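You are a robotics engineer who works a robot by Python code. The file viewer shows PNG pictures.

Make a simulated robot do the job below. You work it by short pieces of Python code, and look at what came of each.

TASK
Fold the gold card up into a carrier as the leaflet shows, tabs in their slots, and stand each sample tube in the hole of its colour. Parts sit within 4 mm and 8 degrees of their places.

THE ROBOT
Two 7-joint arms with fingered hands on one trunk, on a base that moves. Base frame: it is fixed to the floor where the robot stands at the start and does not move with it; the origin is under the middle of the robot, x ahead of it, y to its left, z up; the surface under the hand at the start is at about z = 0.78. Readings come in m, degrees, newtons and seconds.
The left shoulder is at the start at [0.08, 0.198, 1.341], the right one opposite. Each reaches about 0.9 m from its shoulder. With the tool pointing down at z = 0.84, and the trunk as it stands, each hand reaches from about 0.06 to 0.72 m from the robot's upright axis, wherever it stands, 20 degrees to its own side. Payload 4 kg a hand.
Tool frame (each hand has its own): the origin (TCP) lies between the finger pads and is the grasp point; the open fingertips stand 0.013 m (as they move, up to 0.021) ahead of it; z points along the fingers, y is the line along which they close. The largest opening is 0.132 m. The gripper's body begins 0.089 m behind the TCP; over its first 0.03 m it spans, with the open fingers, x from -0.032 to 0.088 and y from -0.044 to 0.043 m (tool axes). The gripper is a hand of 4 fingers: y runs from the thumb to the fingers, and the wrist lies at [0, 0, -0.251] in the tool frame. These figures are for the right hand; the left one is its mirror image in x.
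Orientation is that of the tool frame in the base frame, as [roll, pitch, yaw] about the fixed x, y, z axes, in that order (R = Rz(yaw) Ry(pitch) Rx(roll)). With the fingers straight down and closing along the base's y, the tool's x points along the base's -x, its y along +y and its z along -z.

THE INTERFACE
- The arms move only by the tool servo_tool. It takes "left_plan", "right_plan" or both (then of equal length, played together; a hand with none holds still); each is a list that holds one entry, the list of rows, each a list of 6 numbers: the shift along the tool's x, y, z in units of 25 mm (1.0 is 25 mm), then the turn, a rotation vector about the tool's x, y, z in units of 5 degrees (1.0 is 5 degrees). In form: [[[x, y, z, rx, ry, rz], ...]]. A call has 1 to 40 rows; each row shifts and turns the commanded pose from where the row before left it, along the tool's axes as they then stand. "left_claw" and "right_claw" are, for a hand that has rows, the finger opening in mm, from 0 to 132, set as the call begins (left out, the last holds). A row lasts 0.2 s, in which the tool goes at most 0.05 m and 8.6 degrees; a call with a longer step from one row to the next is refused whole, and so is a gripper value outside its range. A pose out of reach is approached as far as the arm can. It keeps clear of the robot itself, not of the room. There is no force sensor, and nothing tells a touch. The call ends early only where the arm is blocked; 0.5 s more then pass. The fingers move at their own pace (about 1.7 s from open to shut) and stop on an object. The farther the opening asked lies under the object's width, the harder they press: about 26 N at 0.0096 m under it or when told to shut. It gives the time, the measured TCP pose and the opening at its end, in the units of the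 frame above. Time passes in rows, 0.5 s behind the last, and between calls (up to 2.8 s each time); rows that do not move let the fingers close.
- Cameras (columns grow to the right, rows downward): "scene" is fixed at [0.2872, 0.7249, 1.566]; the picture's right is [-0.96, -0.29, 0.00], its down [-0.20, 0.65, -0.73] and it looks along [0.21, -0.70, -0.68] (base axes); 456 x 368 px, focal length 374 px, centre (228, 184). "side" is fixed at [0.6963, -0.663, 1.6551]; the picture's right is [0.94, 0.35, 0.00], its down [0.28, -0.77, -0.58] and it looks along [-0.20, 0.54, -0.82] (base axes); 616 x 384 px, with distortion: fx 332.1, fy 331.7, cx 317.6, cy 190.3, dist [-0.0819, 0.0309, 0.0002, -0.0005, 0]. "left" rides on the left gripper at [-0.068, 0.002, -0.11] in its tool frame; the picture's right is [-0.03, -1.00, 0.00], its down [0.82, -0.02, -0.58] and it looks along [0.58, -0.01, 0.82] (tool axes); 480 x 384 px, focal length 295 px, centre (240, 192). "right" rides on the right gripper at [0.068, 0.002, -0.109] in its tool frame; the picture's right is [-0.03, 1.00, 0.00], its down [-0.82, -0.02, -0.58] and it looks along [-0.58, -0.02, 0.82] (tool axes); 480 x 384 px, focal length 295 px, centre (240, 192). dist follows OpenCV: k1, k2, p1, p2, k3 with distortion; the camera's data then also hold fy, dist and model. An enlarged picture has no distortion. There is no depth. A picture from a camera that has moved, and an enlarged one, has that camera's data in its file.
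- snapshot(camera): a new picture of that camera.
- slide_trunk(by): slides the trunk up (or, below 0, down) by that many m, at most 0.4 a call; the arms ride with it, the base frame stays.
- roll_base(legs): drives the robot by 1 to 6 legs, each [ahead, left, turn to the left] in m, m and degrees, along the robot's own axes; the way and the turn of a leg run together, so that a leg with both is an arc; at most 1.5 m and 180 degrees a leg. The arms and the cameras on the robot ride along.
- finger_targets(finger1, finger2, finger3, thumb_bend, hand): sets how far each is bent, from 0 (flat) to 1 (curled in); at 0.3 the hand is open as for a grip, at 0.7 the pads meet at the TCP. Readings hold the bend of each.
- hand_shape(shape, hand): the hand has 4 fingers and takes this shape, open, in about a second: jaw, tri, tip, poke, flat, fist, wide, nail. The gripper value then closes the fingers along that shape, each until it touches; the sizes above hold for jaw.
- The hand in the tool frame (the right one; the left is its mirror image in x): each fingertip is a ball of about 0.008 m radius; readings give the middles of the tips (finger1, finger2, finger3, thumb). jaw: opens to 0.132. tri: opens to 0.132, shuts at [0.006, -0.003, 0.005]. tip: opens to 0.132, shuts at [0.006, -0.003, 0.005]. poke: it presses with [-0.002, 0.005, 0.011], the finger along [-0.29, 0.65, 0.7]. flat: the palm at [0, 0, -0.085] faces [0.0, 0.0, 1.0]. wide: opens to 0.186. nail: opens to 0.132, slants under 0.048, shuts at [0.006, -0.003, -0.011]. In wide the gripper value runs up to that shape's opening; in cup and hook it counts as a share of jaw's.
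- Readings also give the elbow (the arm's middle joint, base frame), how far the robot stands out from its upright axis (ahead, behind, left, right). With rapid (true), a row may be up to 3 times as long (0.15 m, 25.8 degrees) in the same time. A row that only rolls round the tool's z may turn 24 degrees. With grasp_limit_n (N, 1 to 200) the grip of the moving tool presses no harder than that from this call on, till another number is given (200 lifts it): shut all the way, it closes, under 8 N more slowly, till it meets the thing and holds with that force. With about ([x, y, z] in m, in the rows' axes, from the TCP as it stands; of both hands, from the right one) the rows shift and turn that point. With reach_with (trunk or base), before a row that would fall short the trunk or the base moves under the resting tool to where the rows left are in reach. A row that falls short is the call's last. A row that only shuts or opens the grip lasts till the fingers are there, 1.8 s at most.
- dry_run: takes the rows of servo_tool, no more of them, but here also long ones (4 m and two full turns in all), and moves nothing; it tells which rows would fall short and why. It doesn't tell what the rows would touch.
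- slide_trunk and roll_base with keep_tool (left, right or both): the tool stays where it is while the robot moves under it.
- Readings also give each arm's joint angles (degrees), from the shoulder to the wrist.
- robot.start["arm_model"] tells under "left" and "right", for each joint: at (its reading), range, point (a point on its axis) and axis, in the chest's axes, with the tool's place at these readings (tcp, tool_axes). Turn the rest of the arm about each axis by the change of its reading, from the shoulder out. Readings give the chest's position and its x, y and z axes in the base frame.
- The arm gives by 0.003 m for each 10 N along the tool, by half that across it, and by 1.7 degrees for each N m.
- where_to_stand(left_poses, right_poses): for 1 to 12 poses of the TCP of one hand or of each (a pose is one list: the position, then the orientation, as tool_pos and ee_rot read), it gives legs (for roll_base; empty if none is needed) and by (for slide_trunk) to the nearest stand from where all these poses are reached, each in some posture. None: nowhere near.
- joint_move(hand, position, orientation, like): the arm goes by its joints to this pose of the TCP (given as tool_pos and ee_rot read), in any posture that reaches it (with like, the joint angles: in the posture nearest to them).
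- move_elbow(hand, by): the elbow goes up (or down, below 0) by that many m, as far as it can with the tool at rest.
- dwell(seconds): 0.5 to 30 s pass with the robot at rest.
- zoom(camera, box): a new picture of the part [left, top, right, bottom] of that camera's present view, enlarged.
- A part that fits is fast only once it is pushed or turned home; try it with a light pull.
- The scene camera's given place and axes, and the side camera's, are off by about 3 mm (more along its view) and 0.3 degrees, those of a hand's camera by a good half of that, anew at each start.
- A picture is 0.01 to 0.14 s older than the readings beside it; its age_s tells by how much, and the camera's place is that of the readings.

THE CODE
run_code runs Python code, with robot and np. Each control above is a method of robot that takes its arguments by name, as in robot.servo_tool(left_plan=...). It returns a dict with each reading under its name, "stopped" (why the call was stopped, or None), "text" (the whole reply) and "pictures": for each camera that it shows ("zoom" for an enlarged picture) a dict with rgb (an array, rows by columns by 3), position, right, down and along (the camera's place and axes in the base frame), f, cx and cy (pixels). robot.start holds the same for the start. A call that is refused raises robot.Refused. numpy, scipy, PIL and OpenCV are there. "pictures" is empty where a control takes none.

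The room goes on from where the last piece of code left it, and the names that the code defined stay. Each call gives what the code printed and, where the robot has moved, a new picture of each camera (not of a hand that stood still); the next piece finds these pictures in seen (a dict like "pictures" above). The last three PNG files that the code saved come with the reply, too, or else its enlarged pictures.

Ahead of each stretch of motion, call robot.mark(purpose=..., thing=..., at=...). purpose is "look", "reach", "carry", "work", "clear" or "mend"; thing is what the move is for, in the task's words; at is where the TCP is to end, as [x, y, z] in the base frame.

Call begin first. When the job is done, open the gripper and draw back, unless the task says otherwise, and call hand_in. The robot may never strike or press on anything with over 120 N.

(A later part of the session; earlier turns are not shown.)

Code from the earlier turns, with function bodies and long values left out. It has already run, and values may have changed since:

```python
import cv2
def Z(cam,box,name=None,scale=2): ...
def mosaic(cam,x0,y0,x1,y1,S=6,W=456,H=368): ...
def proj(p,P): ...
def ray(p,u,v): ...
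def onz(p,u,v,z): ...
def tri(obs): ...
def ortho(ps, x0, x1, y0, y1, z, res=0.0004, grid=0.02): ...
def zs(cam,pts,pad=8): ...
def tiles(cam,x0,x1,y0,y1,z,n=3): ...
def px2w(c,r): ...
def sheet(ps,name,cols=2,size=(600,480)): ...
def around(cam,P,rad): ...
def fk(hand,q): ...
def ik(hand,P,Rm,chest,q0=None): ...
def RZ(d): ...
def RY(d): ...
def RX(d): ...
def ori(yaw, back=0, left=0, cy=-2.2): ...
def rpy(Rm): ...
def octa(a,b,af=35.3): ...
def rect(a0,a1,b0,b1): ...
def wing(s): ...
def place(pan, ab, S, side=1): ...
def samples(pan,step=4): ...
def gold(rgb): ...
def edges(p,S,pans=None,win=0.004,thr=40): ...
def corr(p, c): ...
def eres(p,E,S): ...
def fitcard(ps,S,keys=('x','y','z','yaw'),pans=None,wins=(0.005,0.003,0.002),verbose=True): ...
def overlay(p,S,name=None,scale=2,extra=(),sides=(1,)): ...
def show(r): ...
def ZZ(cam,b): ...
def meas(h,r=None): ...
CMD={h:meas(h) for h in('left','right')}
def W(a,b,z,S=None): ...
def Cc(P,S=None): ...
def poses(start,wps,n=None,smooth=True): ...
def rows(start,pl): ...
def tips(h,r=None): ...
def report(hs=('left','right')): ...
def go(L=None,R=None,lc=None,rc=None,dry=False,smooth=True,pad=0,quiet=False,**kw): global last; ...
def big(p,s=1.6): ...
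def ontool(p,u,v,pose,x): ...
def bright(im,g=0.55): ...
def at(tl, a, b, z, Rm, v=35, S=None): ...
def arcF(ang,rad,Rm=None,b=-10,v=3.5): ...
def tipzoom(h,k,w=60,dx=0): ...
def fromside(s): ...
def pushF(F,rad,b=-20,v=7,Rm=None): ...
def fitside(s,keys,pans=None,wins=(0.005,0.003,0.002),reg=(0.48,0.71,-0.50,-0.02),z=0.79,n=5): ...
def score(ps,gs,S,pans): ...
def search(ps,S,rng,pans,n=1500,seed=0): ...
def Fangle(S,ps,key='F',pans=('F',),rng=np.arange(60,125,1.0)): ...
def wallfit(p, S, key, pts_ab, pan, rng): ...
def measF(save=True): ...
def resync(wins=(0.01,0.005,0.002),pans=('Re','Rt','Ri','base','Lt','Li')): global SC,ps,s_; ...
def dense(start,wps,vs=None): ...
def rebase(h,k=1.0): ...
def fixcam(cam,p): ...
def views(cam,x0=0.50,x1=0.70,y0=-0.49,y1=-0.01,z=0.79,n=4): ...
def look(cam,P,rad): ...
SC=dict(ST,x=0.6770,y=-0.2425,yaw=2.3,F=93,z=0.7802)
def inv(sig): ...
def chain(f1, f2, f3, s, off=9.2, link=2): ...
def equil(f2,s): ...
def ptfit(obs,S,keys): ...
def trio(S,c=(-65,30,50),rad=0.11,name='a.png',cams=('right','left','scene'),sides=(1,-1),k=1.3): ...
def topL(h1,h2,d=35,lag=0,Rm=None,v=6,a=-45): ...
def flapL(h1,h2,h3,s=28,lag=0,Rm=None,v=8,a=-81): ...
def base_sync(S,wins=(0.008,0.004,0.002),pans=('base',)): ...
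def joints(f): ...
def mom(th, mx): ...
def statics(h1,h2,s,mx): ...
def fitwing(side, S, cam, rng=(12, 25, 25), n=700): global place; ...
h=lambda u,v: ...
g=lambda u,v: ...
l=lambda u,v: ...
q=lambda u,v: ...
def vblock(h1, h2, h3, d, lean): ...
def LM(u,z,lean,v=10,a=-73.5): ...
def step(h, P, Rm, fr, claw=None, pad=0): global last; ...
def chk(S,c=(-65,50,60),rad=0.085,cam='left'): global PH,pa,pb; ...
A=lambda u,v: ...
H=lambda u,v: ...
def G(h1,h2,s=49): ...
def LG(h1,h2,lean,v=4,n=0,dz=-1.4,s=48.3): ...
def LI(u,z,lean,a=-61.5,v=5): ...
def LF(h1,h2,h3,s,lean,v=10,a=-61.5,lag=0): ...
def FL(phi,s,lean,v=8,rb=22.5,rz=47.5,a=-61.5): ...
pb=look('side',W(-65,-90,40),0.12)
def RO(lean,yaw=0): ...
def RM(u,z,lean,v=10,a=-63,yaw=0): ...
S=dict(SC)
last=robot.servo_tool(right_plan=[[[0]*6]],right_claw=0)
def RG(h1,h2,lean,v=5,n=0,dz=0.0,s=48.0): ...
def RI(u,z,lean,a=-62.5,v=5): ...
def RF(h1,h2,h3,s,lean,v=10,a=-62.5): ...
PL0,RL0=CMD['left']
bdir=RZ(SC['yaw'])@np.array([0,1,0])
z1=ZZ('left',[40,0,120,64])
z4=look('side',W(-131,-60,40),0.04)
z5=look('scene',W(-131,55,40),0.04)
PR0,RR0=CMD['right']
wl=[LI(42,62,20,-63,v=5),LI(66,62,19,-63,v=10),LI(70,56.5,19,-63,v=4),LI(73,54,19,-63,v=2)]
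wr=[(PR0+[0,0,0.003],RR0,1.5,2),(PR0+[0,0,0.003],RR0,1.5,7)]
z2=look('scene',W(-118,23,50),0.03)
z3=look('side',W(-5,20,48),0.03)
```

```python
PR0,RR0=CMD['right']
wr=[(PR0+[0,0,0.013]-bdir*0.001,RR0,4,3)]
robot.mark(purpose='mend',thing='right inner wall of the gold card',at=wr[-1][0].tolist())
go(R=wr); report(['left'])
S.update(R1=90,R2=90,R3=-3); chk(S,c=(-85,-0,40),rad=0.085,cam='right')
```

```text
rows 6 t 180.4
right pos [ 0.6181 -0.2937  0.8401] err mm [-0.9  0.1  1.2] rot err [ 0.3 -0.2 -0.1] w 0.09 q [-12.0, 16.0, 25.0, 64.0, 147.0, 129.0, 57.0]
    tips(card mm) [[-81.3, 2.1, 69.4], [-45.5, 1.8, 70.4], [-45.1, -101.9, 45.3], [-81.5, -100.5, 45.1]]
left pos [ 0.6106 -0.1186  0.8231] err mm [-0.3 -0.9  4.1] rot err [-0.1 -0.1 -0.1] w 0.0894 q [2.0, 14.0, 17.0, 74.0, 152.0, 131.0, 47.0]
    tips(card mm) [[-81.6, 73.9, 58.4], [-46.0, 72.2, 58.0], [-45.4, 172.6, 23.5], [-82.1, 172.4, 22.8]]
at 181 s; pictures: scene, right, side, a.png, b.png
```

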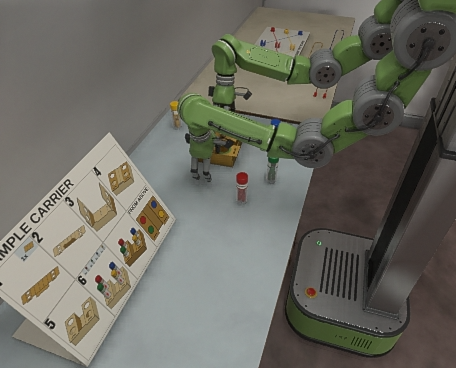

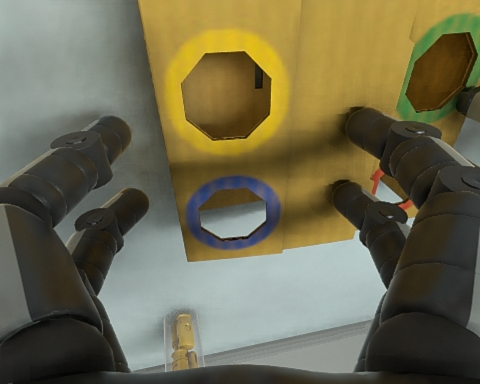

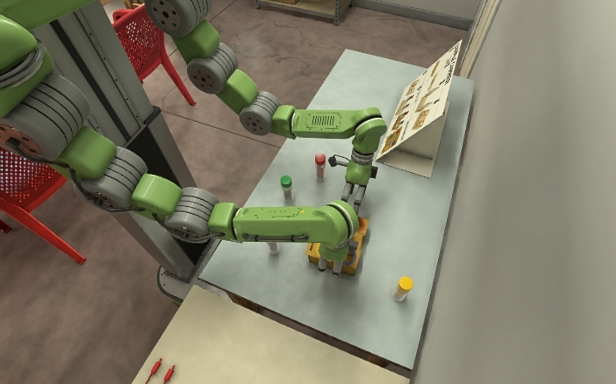

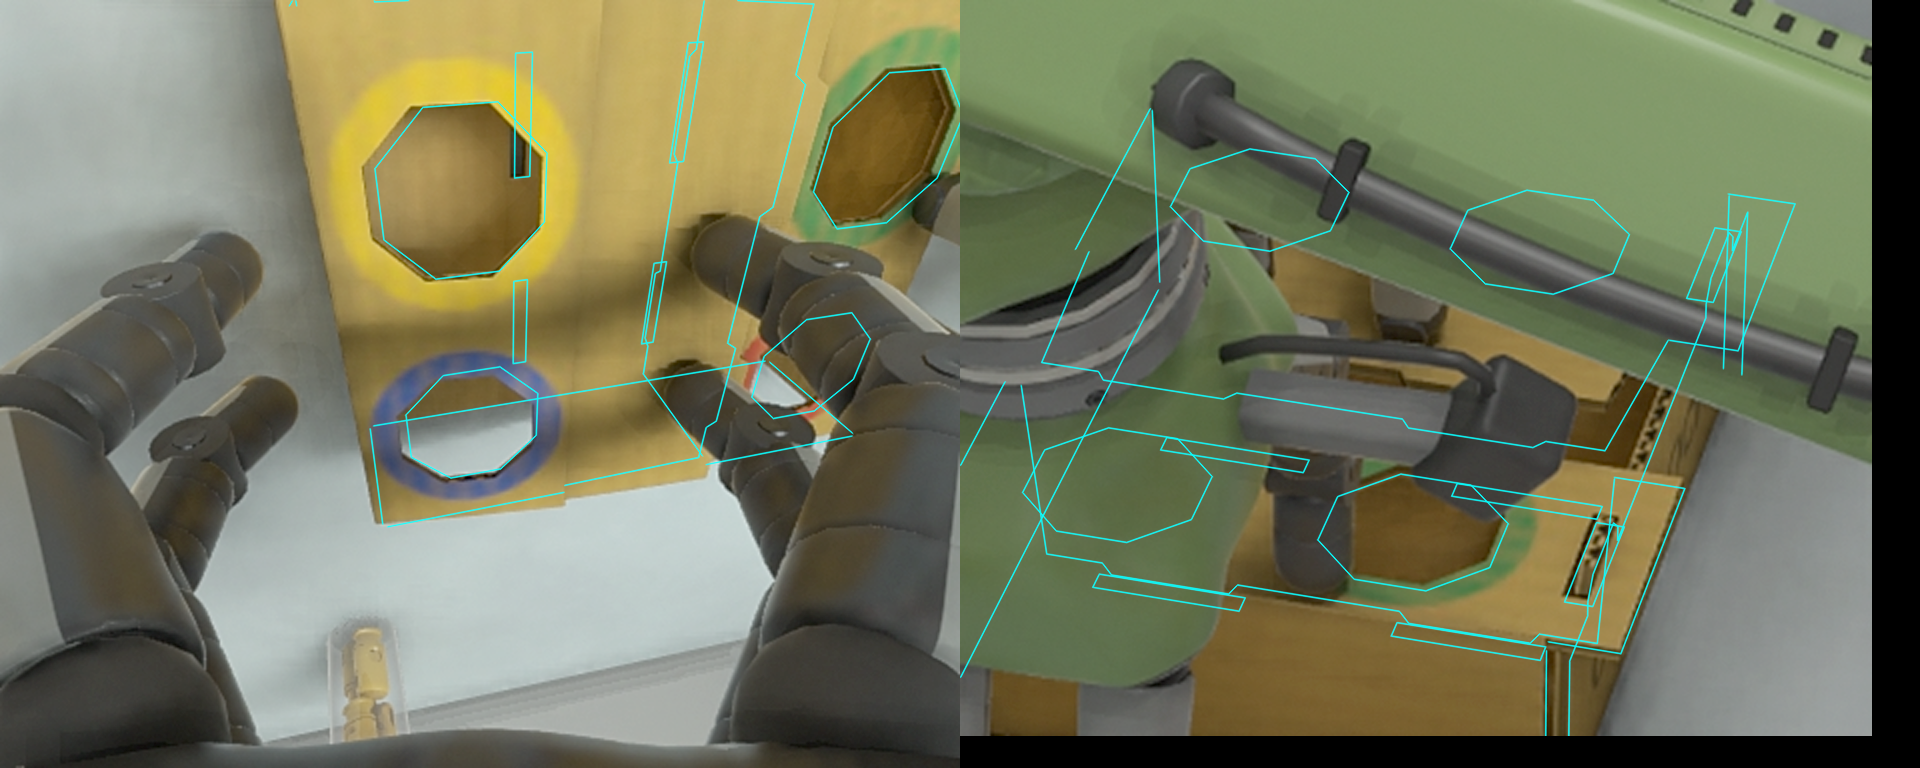

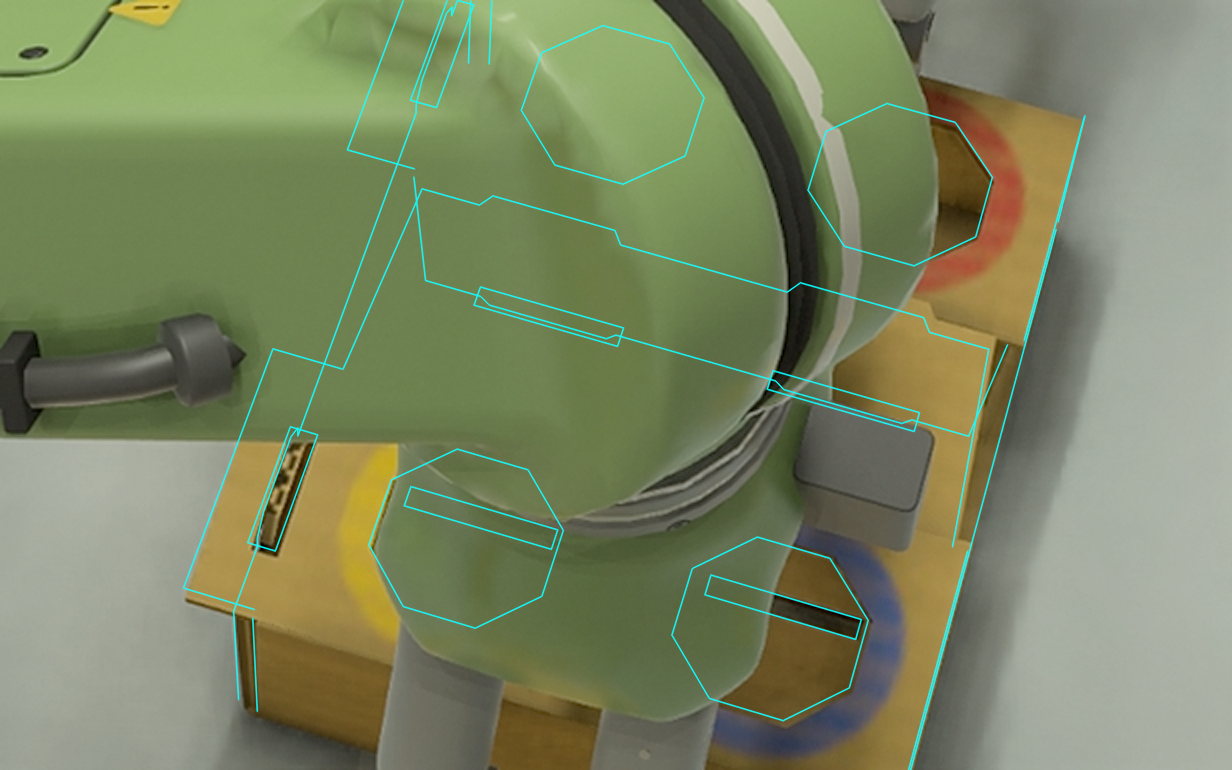

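```python
wr=[RI(-1,58,13,v=5),RI(-2,49.5,13,v=4)]
robot.mark(purpose='work',thing='right top of the gold card',at=wr[-1][0].tolist())
go(R=wr); report(['left'])
S.update(R1=90,R2=90,R3=14); chk(S,c=(-85,-0,40),rad=0.085,cam='right')
```

```text
rows 7 t 182.1
right pos [ 0.6199 -0.2921  0.8234] err mm [0.9 0.9 3.5] rot err [ 0.5 -0.4  0. ] w 0.0896 q [-12.0, 16.0, 23.0, 64.0, 150.0, 124.0, 58.0]
    tips(card mm) [[-79.5, 3.2, 53.0], [-43.7, 3.4, 54.0], [-43.1, -100.3, 28.5], [-79.5, -98.9, 28.1]]
left pos [ 0.6106 -0.1183  0.8229] err mm [-0.3 -0.6  3.9] rot err [ 0.  -0.2  0. ] w 0.0897 q [2.0, 14.0, 17.0, 74.0, 152.0, 131.0, 47.0]
    tips(card mm) [[-81.5, 72.3, 57.7], [-45.9, 72.6, 57.7], [-45.4, 172.9, 23.4], [-82.1, 172.7, 22.7]]
at 182 s; pictures: scene, right, side, a.png, b.png
```

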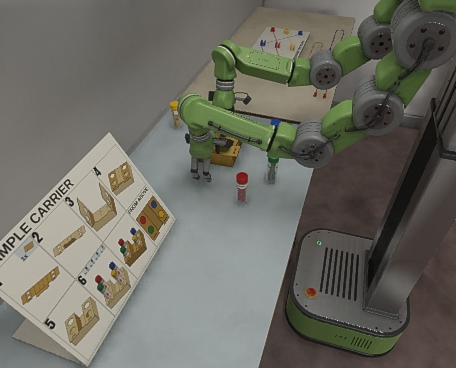

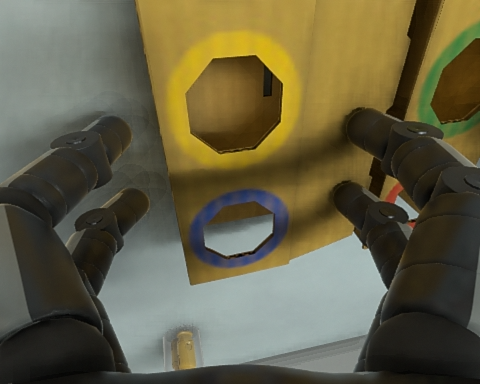

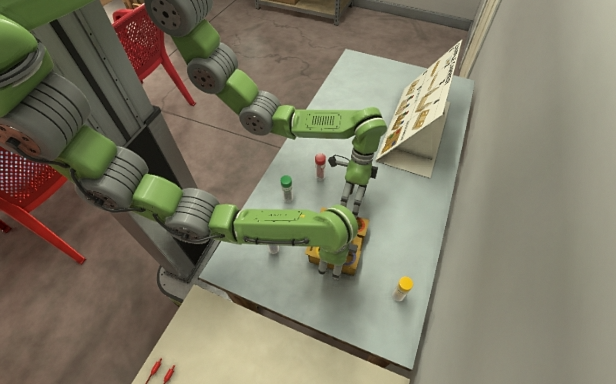

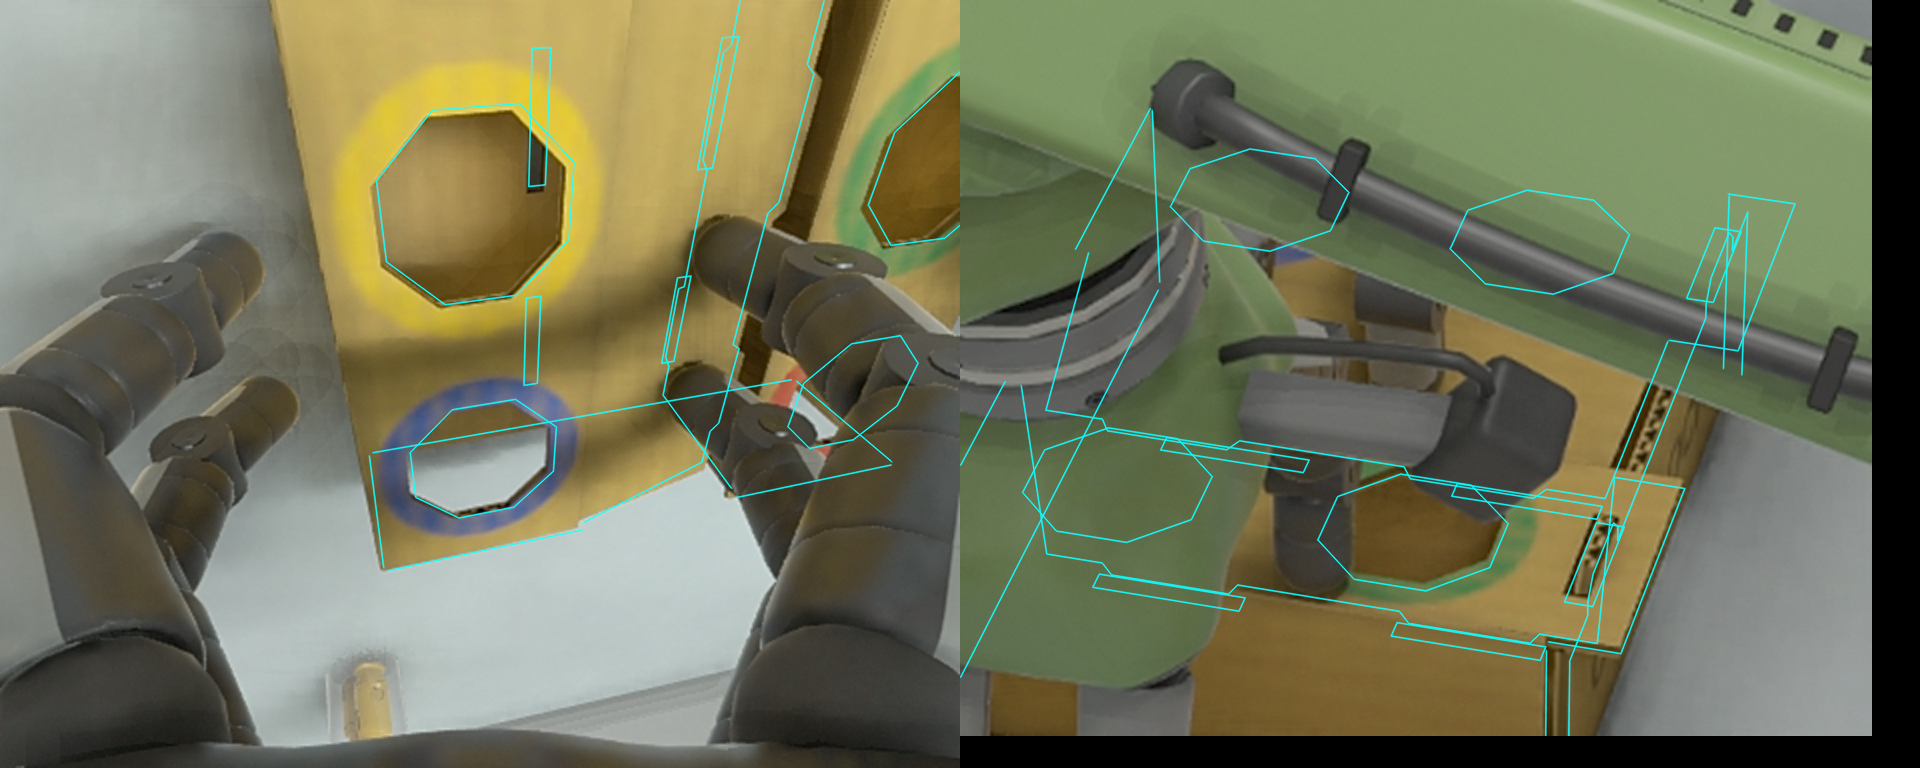

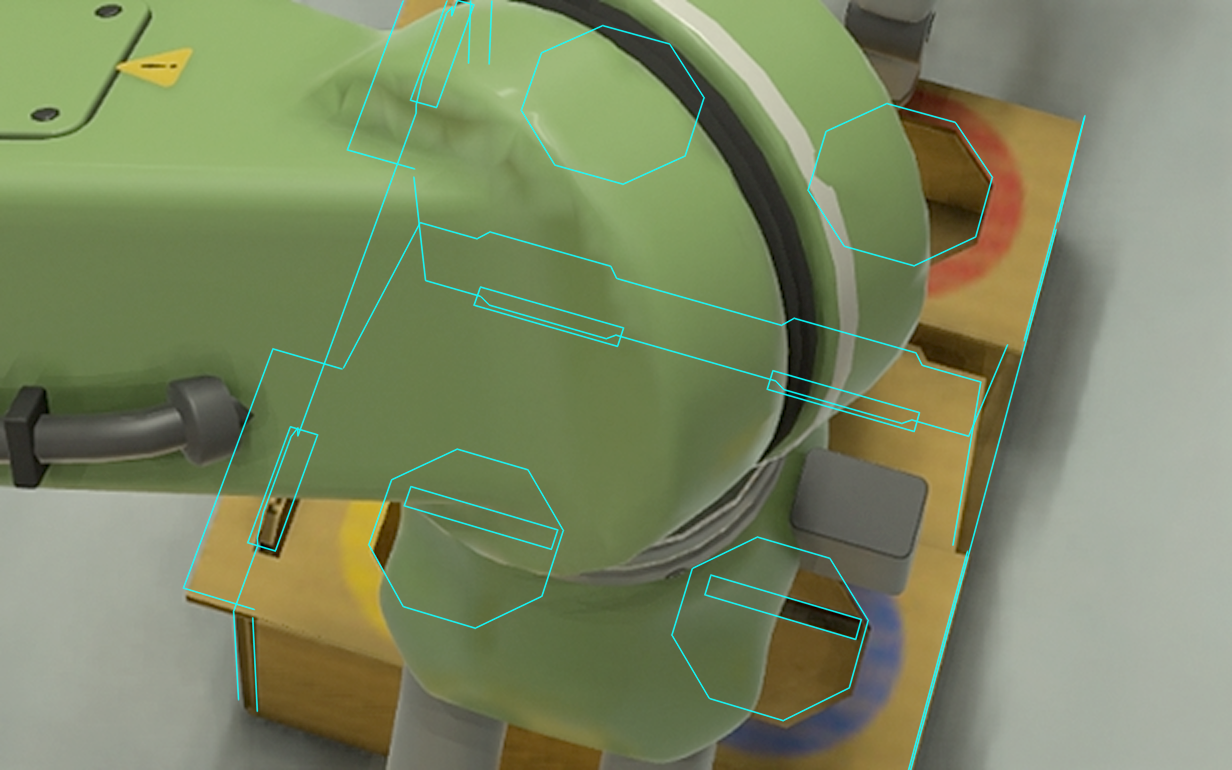

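```python
def FR(phi,s,lean,v=8,rb=25.0,rz=47.5,a=-62.5,dz=-2):
    p=np.radians(phi); u=rb-s*np.cos(p)-9.3*np.sin(p); z=rz-s*np.sin(p)+9.3*np.cos(p); return RI(u+0.7,z+dz,lean,a,v)
wr=[FR(32,26,11),FR(50,25.5,8),FR(67,25,5,6,dz=-1)]
robot.mark(purpose='work',thing='right inner wall of the gold card',at=wr[-1][0].tolist())
go(R=wr); print(last['right_bend'])
tp=Cc(tips('right')); bo=0.43+(-tp[2:,1].mean()-87.5)/165; print(bo)
last=robot.finger_targets(hand='right',finger3=round(bo,3),thumb_bend=round(bo,3)); report(); print(last['right_bend'])
S.update(R1=90,R2=90,R3=67); chk(S,c=(-65,-20,30),rad=0.085,cam='right')
```

```text
rows 3 t 183.2
right pos [ 0.6193 -0.3003  0.8072] err mm [-0.1  2.6  2.2] rot err [ 0.8 -0.4  0. ] w 0.0907 q [-15.0, 18.0, 22.0, 61.0, 143.0, 123.0, 60.0]
    tips(card mm) [[-80.6, -2.5, 29.9], [-45.3, -4.2, 30.0], [-44.1, -110.3, 19.2], [-80.5, -109.0, 18.7]]
[0.42, 0.42, 0.43, 0.43]
0.5642424242424242
left pos [ 0.6119 -0.1176  0.8243] err mm [1.  0.1 5.3] rot err [-0.1 -0.  -0.2] w 0.0894 q [2.0, 14.0, 17.0, 74.0, 152.0, 131.0, 47.0]
    tips(card mm) [[-80.3, 73.1, 59.2], [-44.7, 73.2, 59.2], [-44.0, 173.5, 24.6], [-80.7, 173.4, 24.1]]
right pos [ 0.6192 -0.3003  0.8067] err mm [-0.2  2.6  1.7] rot err [ 0.7 -0.3  0. ] w 0.0698 q [-15.0, 18.0, 22.0, 61.0, 143.0, 123.0, 61.0]
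    tips(card mm) [[-80.7, -4.2, 29.7], [-45.4, -4.2, 29.3], [-44.9, -89.5, 21.2], [-80.7, -88.0, 20.6]]
[0.42, 0.42, 0.56, 0.56]
at 184 s; pictures: scene, right, side, a.png, b.png
```

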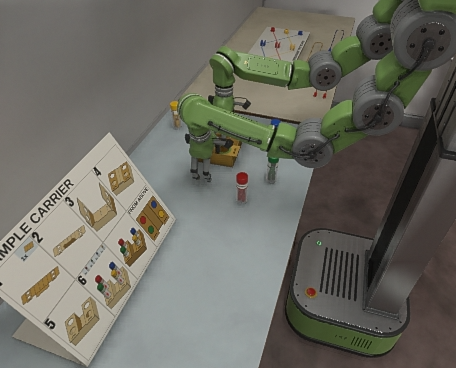

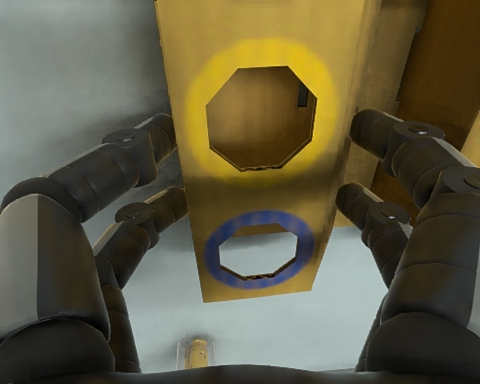

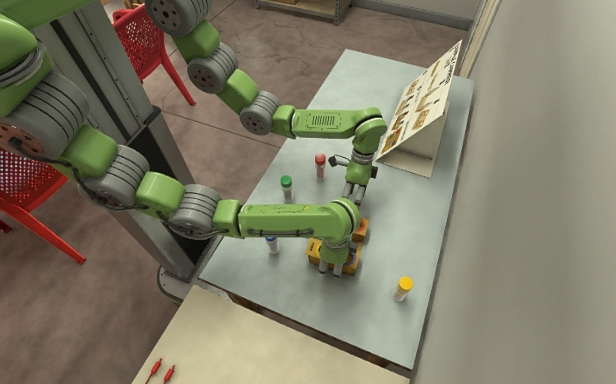

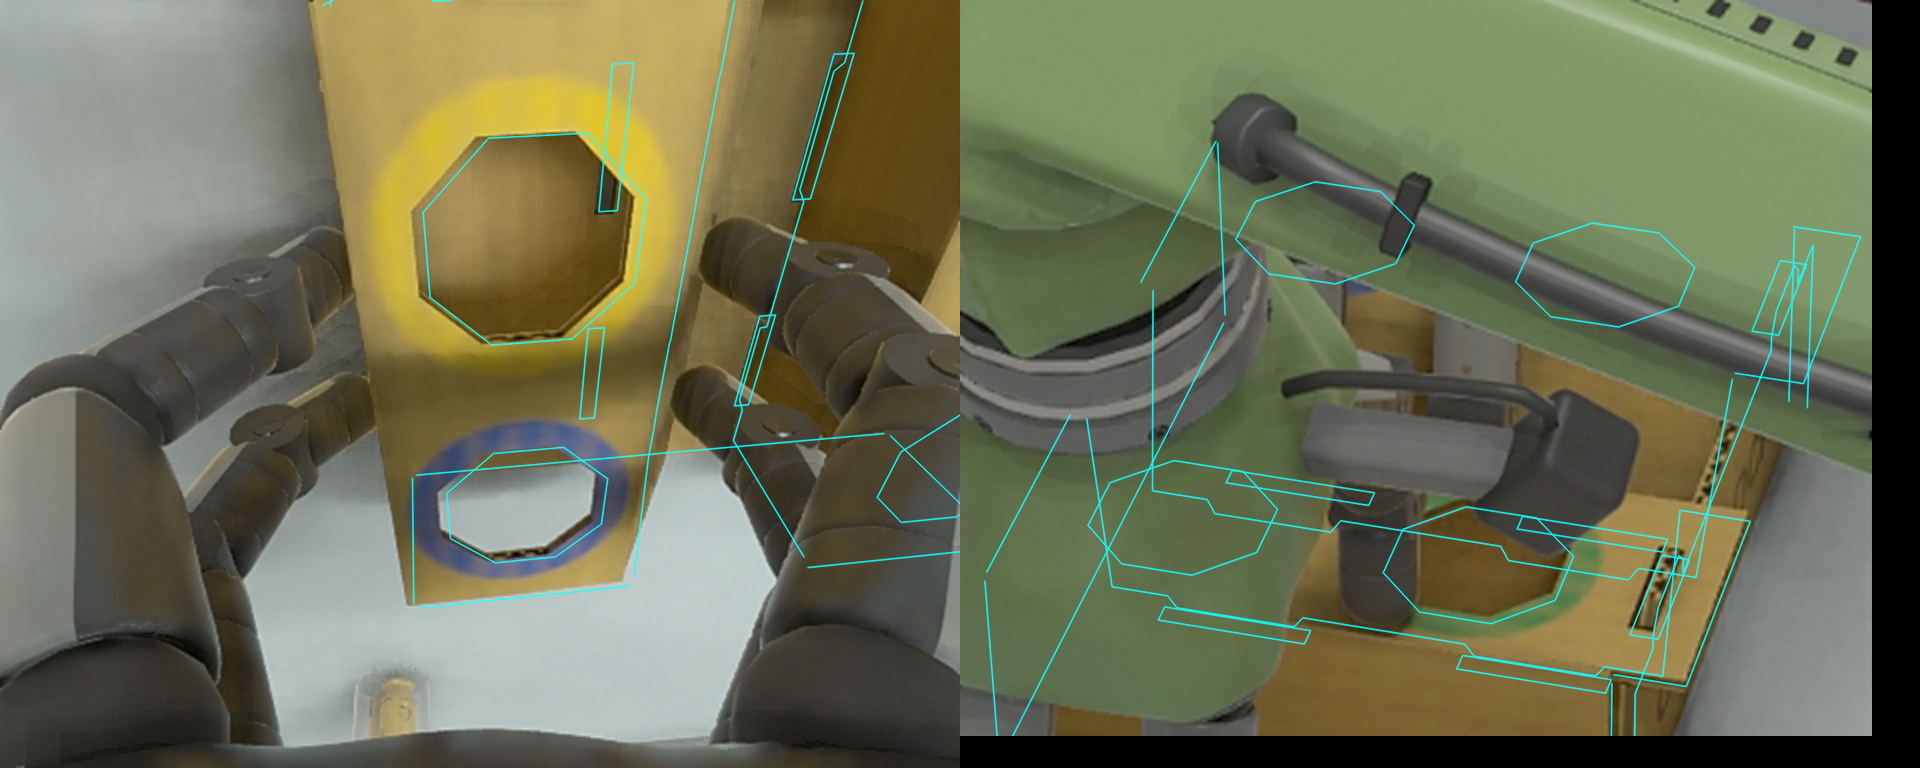

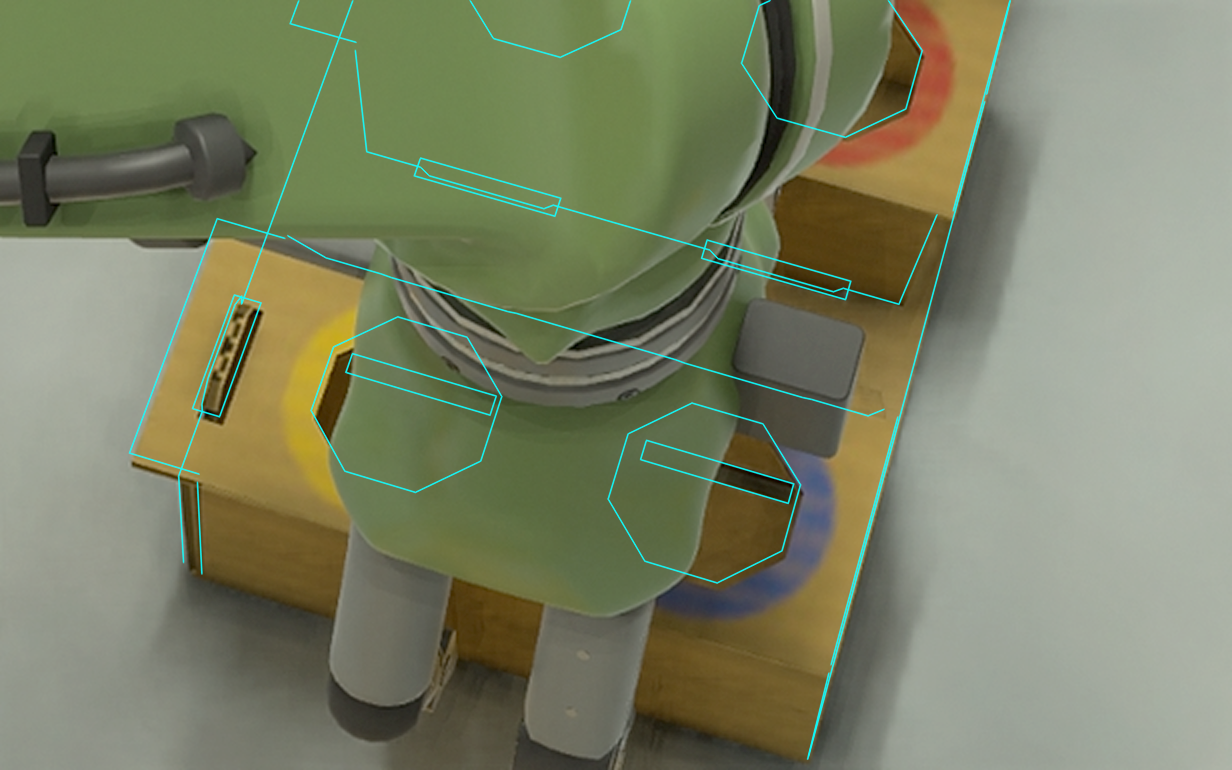

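```python
last=robot.finger_targets(hand='right',finger1=0.495,finger2=0.495,finger3=0.58,thumb_bend=0.58); report(); print(last['right_bend'])
S.update(y=S['y']-0.0008,R1=90,R2=88,R3=90); chk(S,c=(-65,-20,30),rad=0.085,cam='right')
z2=ZZ('right',[200,60,330,164]); sheet([bright(cv2.resize(z2['rgb'],None,fx=2,fy=2,interpolation=cv2.INTER_CUBIC),0.45)],'c.png',1)
```

```text
left pos [ 0.6121 -0.1176  0.8241] err mm [1.2 0.1 5.1] rot err [ 0.  -0.1  0. ] w 0.0902 q [2.0, 14.0, 17.0, 74.0, 152.0, 131.0, 47.0]
    tips(card mm) [[-79.9, 73.0, 58.9], [-43.5, 72.1, 59.2], [-43.9, 173.6, 24.6], [-80.6, 173.4, 23.9]]
right pos [ 0.6181 -0.3023  0.8084] err mm [-1.3  0.6  3.4] rot err [ 0.2 -0.3 -0.1] w 0.0632 q [-15.0, 17.0, 22.0, 61.0, 142.0, 123.0, 61.0]
    tips(card mm) [[-82.0, -11.5, 30.6], [-45.9, -12.1, 29.7], [-45.7, -91.2, 23.4], [-82.1, -89.7, 23.5]]
[0.46, 0.46, 0.56, 0.56]
at 185 s; pictures: scene, right, side, a.png, b.png, c.png
```

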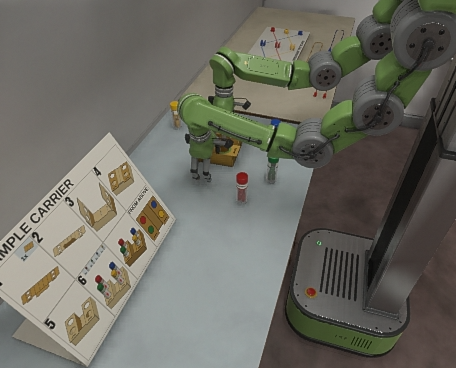

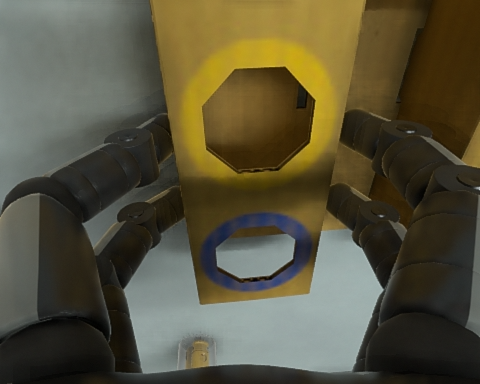

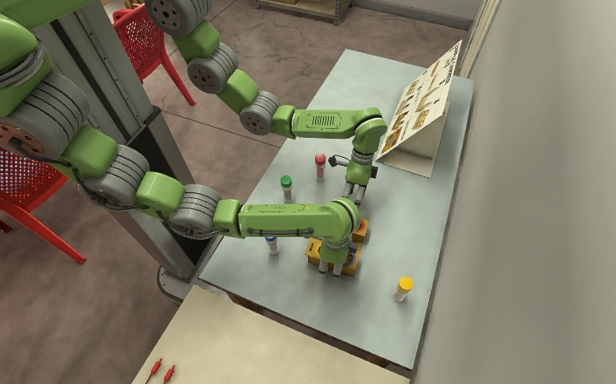

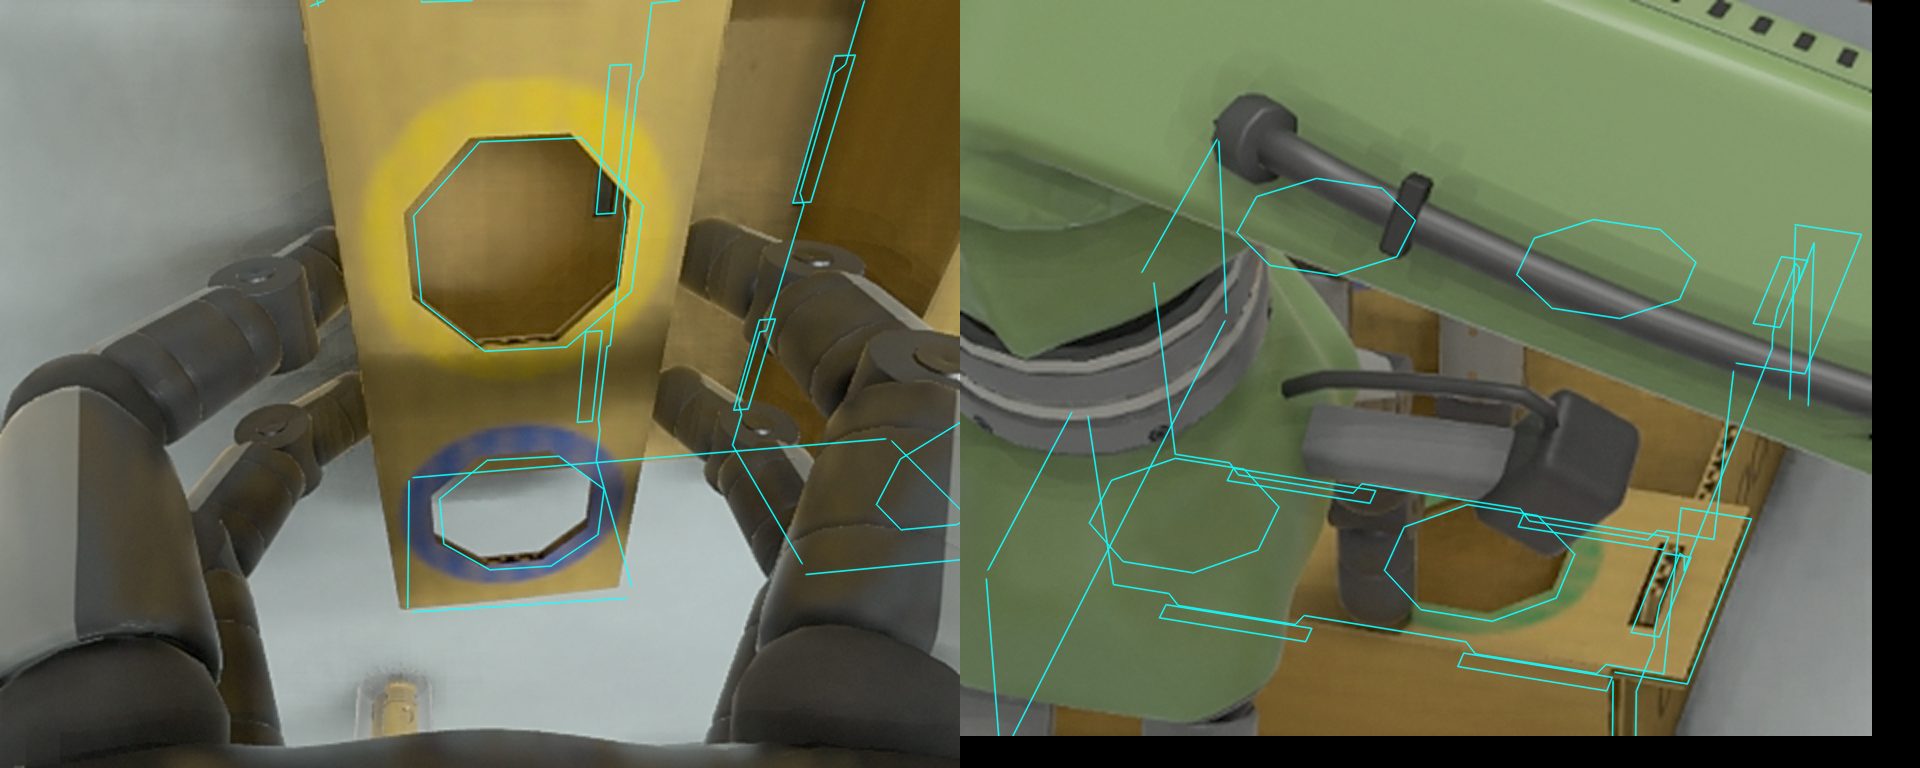

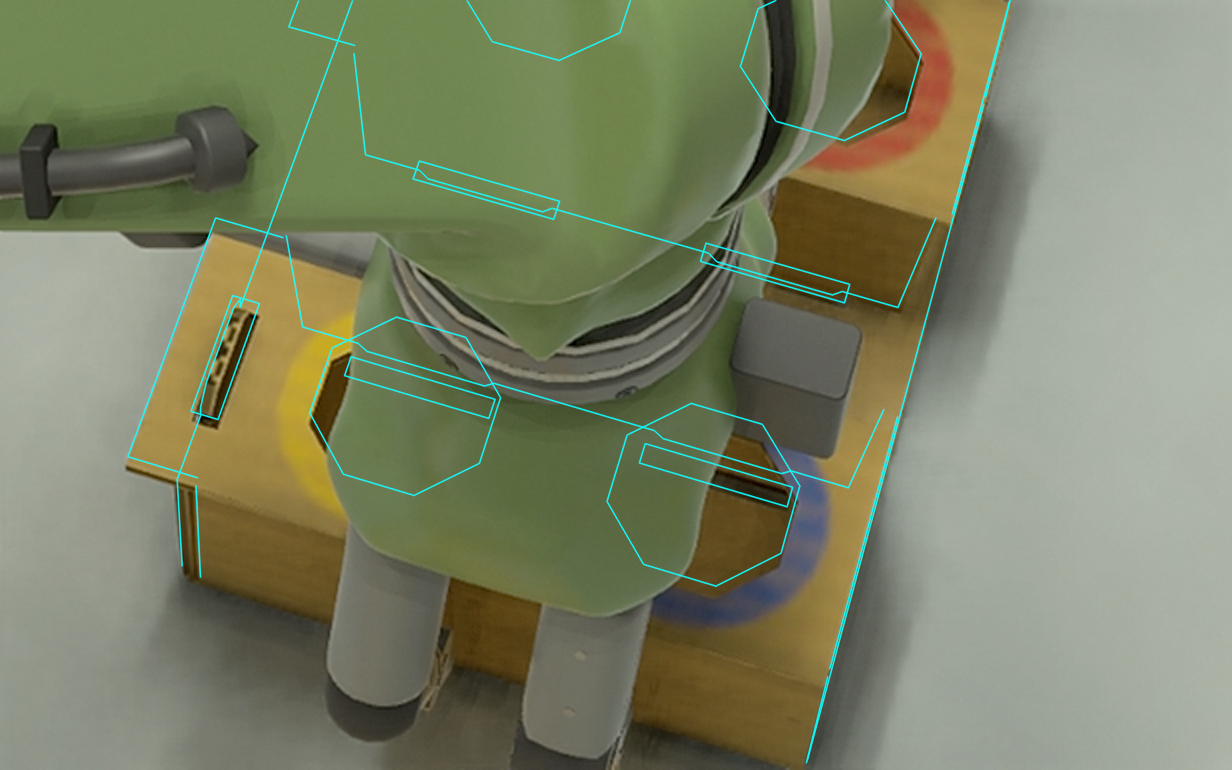

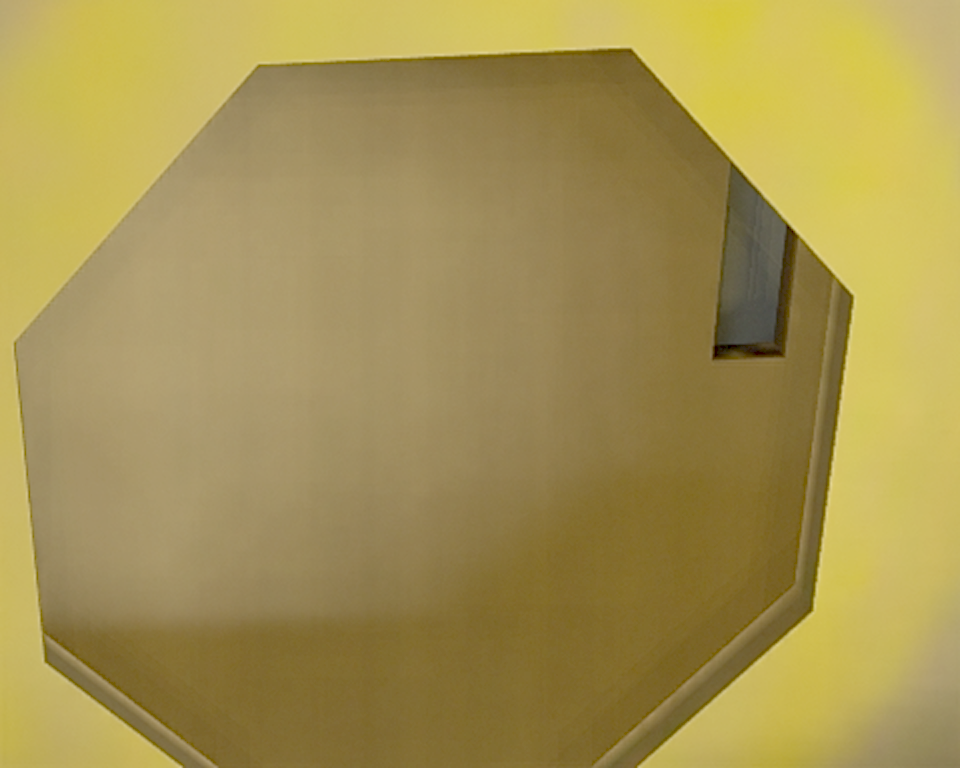

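```python
P0,R0_=CMD['right']; c=P0+R0_@np.array([0,-0.03,0.005]); Rr=RX(1.3)
P1=c+Rr@(P0-c)+[0,0.001,0.001]
print(Cc(P0+R0_@np.array([0,0.048,0.005])),Cc(P1+Rr@R0_@np.array([0,0.048,0.005])))
step('right',P1,Rr@R0_,[0.4,0.8,1.0],pad=3); print(last['right_bend'])
chk(S,c=(-65,-20,30),rad=0.085,cam='right')
z2=ZZ('right',[200,60,330,164]); sheet([bright(cv2.resize(z2['rgb'],None,fx=2,fy=2,interpolation=cv2.INTER_CUBIC),0.45)],'c.png',1)
```

```text
[-62.5 -12.4  26.7] [-62.5 -11.5  29.4]
None 186.7
right pos [ 0.6182 -0.3019  0.8083] err mm [-1.2  0.1  1.7] rot err [-0.1 -0.3  0. ] w 0.0613 q [-15.0, 17.0, 22.0, 62.0, 143.0, 123.0, 60.0]
    tips(card mm) [[-82.3, -12.7, 30.5], [-46.3, -11.5, 30.6], [-45.8, -88.3, 22.2], [-82.9, -87.9, 20.9]]
[0.46, 0.46, 0.57, 0.58]
at 187 s; pictures: scene, side, a.png, b.png, c.png
```

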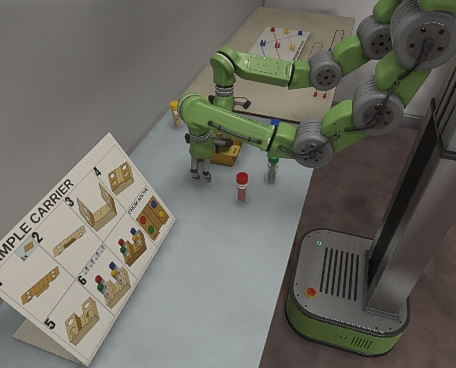

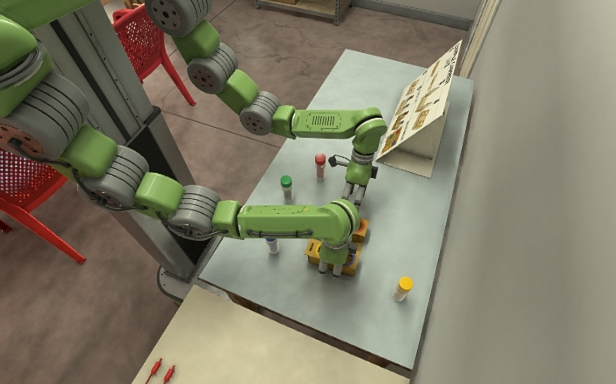

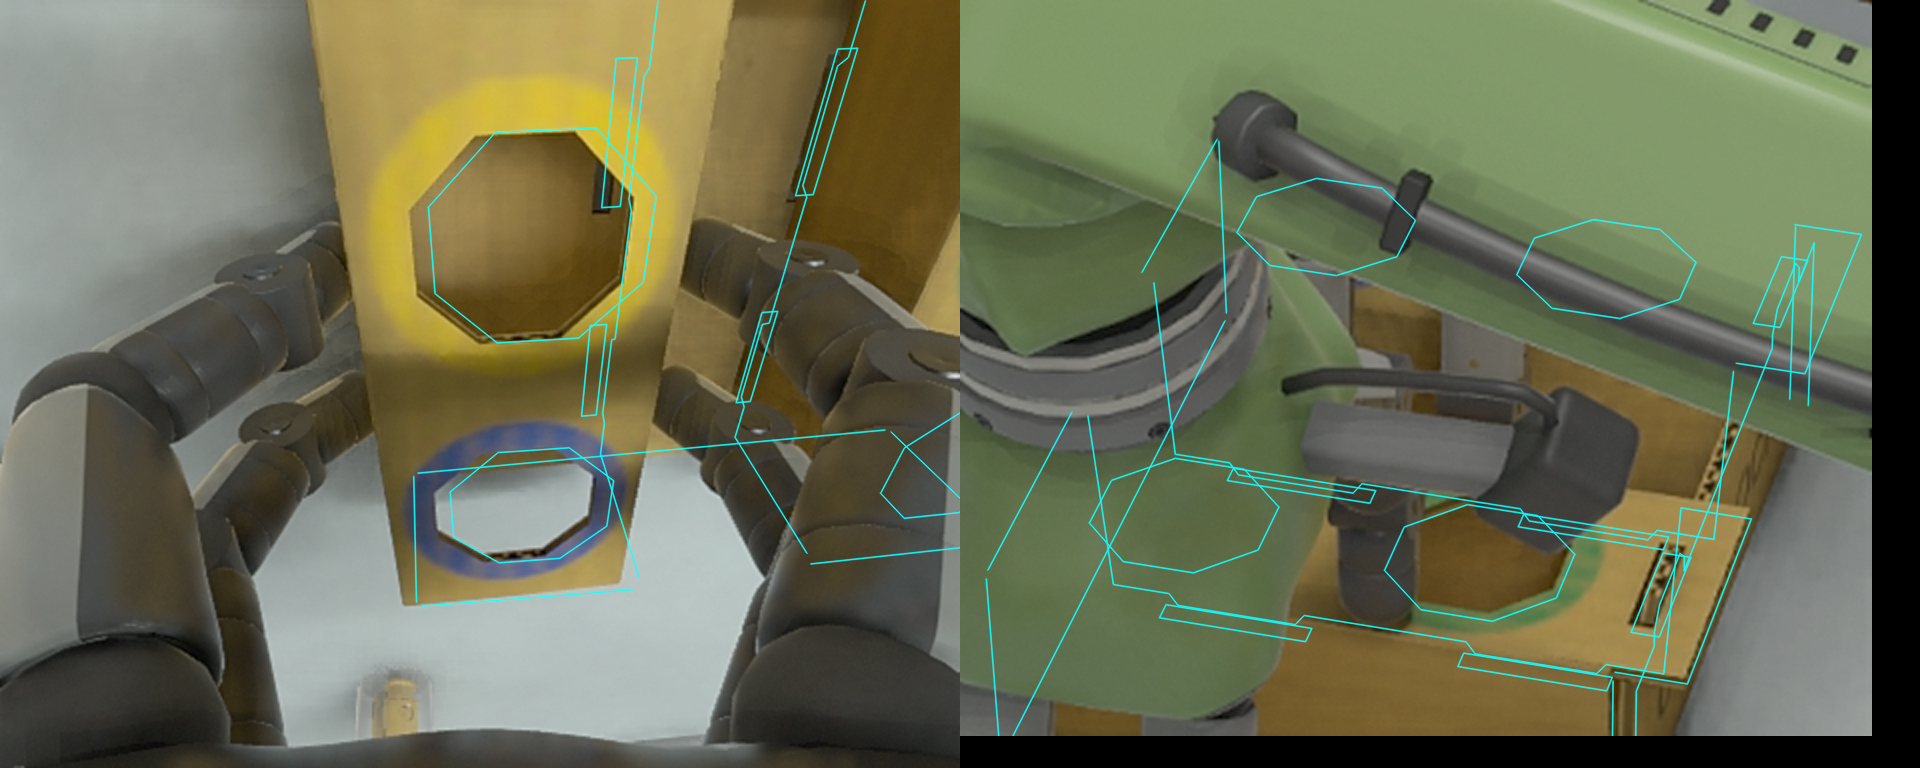

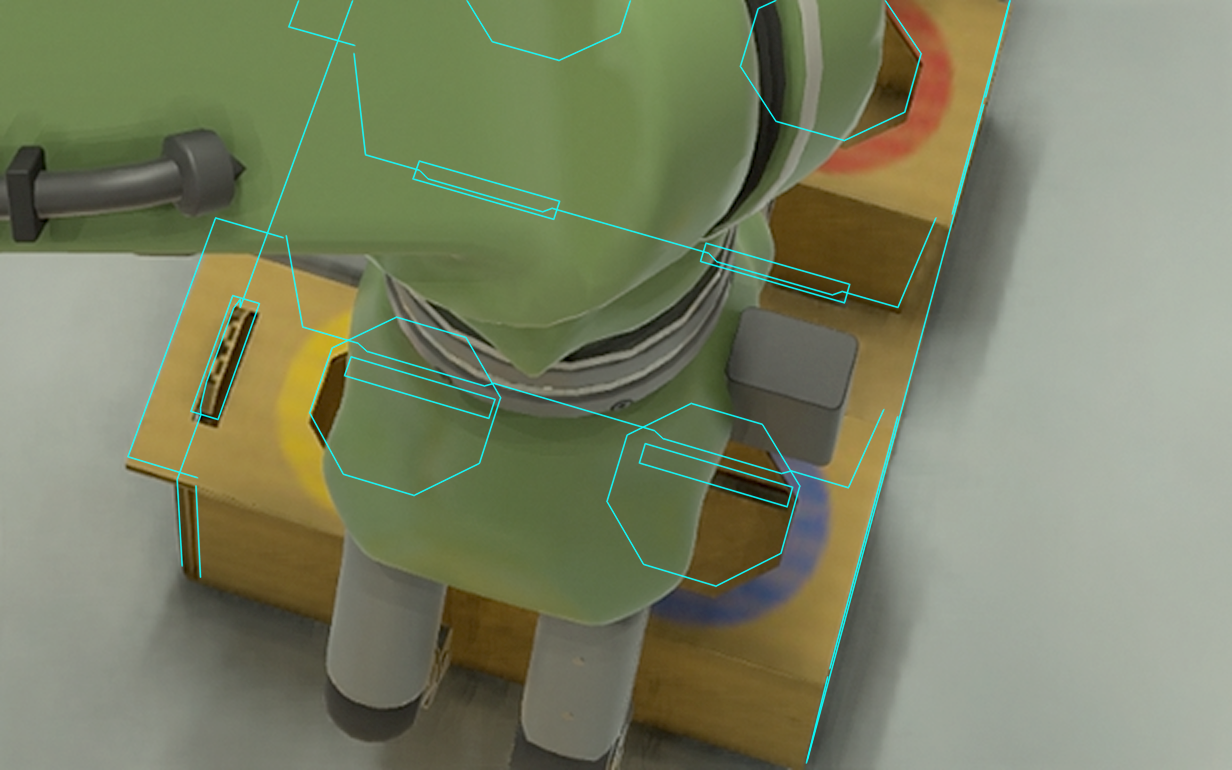

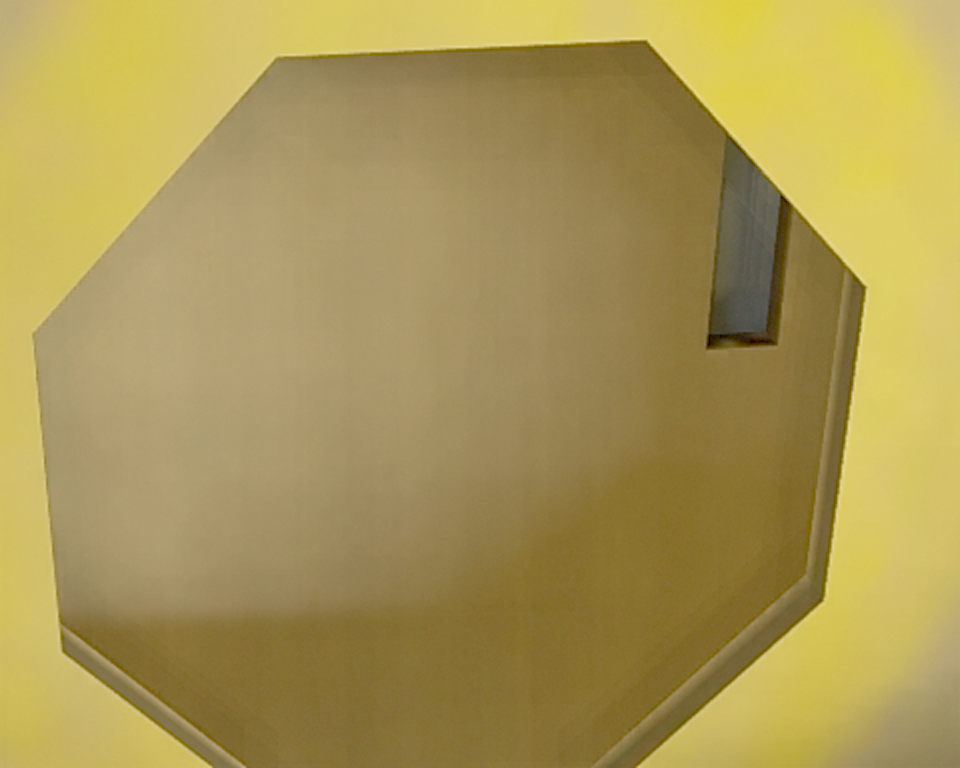

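```python
z3=look('side',W(-28,-24,4),0.03)
obs=[(PH,'Rt',(0,-178.6),-1,*H(622,583)),(PH,'Rt',(0,-124.1),-1,*H(404,605)),(PH,'Rt',(-111.6,-158.5),-1,*H(578,131)),(PH,'Rt',(-111.6,-143.9),-1,*H(476,136)),(PH,'base',(-82.3,-26.9),1,*H(592,213)),(PH,'base',(-82.3,-22.3),1,*H(611,212)),(pb,'Rt',(-143.1,-124.1),-1,*H(126,464)),(pb,'Re',(0,-78.6),-1,*H(806,763)),(pb,'Lt',(0,178.6),-1,*H(949,228)),(pb,'Li',(-6.3,221.7),-1,*H(897,311))]
S4=ptfit(obs,S,('x','y','R1','R2'))
ims=[]
for r3 in (72,80): S4['R3']=r3; ims.append(bright(overlay(z3,S4,None,1.5,sides=(1,)),0.45))
sheet(ims,'a.png',2); sheet([bright(cv2.resize(z3['rgb'],None,fx=2,fy=2,interpolation=cv2.INTER_CUBIC),0.45)],'b.png',1)
print(Cc(tips('right'),S4),joints((S4['R1'],S4['R2'])))
```

```text
{'x': 0.6791, 'y': -0.2423, 'R1': 89.0844, 'R2': 91.2554} res [-0.1  0.2  1.6  0.7 -0.4 -0.4 -0.  -0.3  1.  -0.2  0.9 -0.2 -0.3  1.
 -0.3  2.   0.4 -1.  -0.1  1.1]
[[-82.  -10.1  30.5]
 [-46.   -8.8  30.6]
 [-45.5 -85.7  22.2]
 [-82.6 -85.3  20.9]] [array([78.6,  2.6]), array([79.32706462, 48.09419059]), array([24.82802317, 47.77095621])]
at 187 s; pictures: a.png, b.png
```

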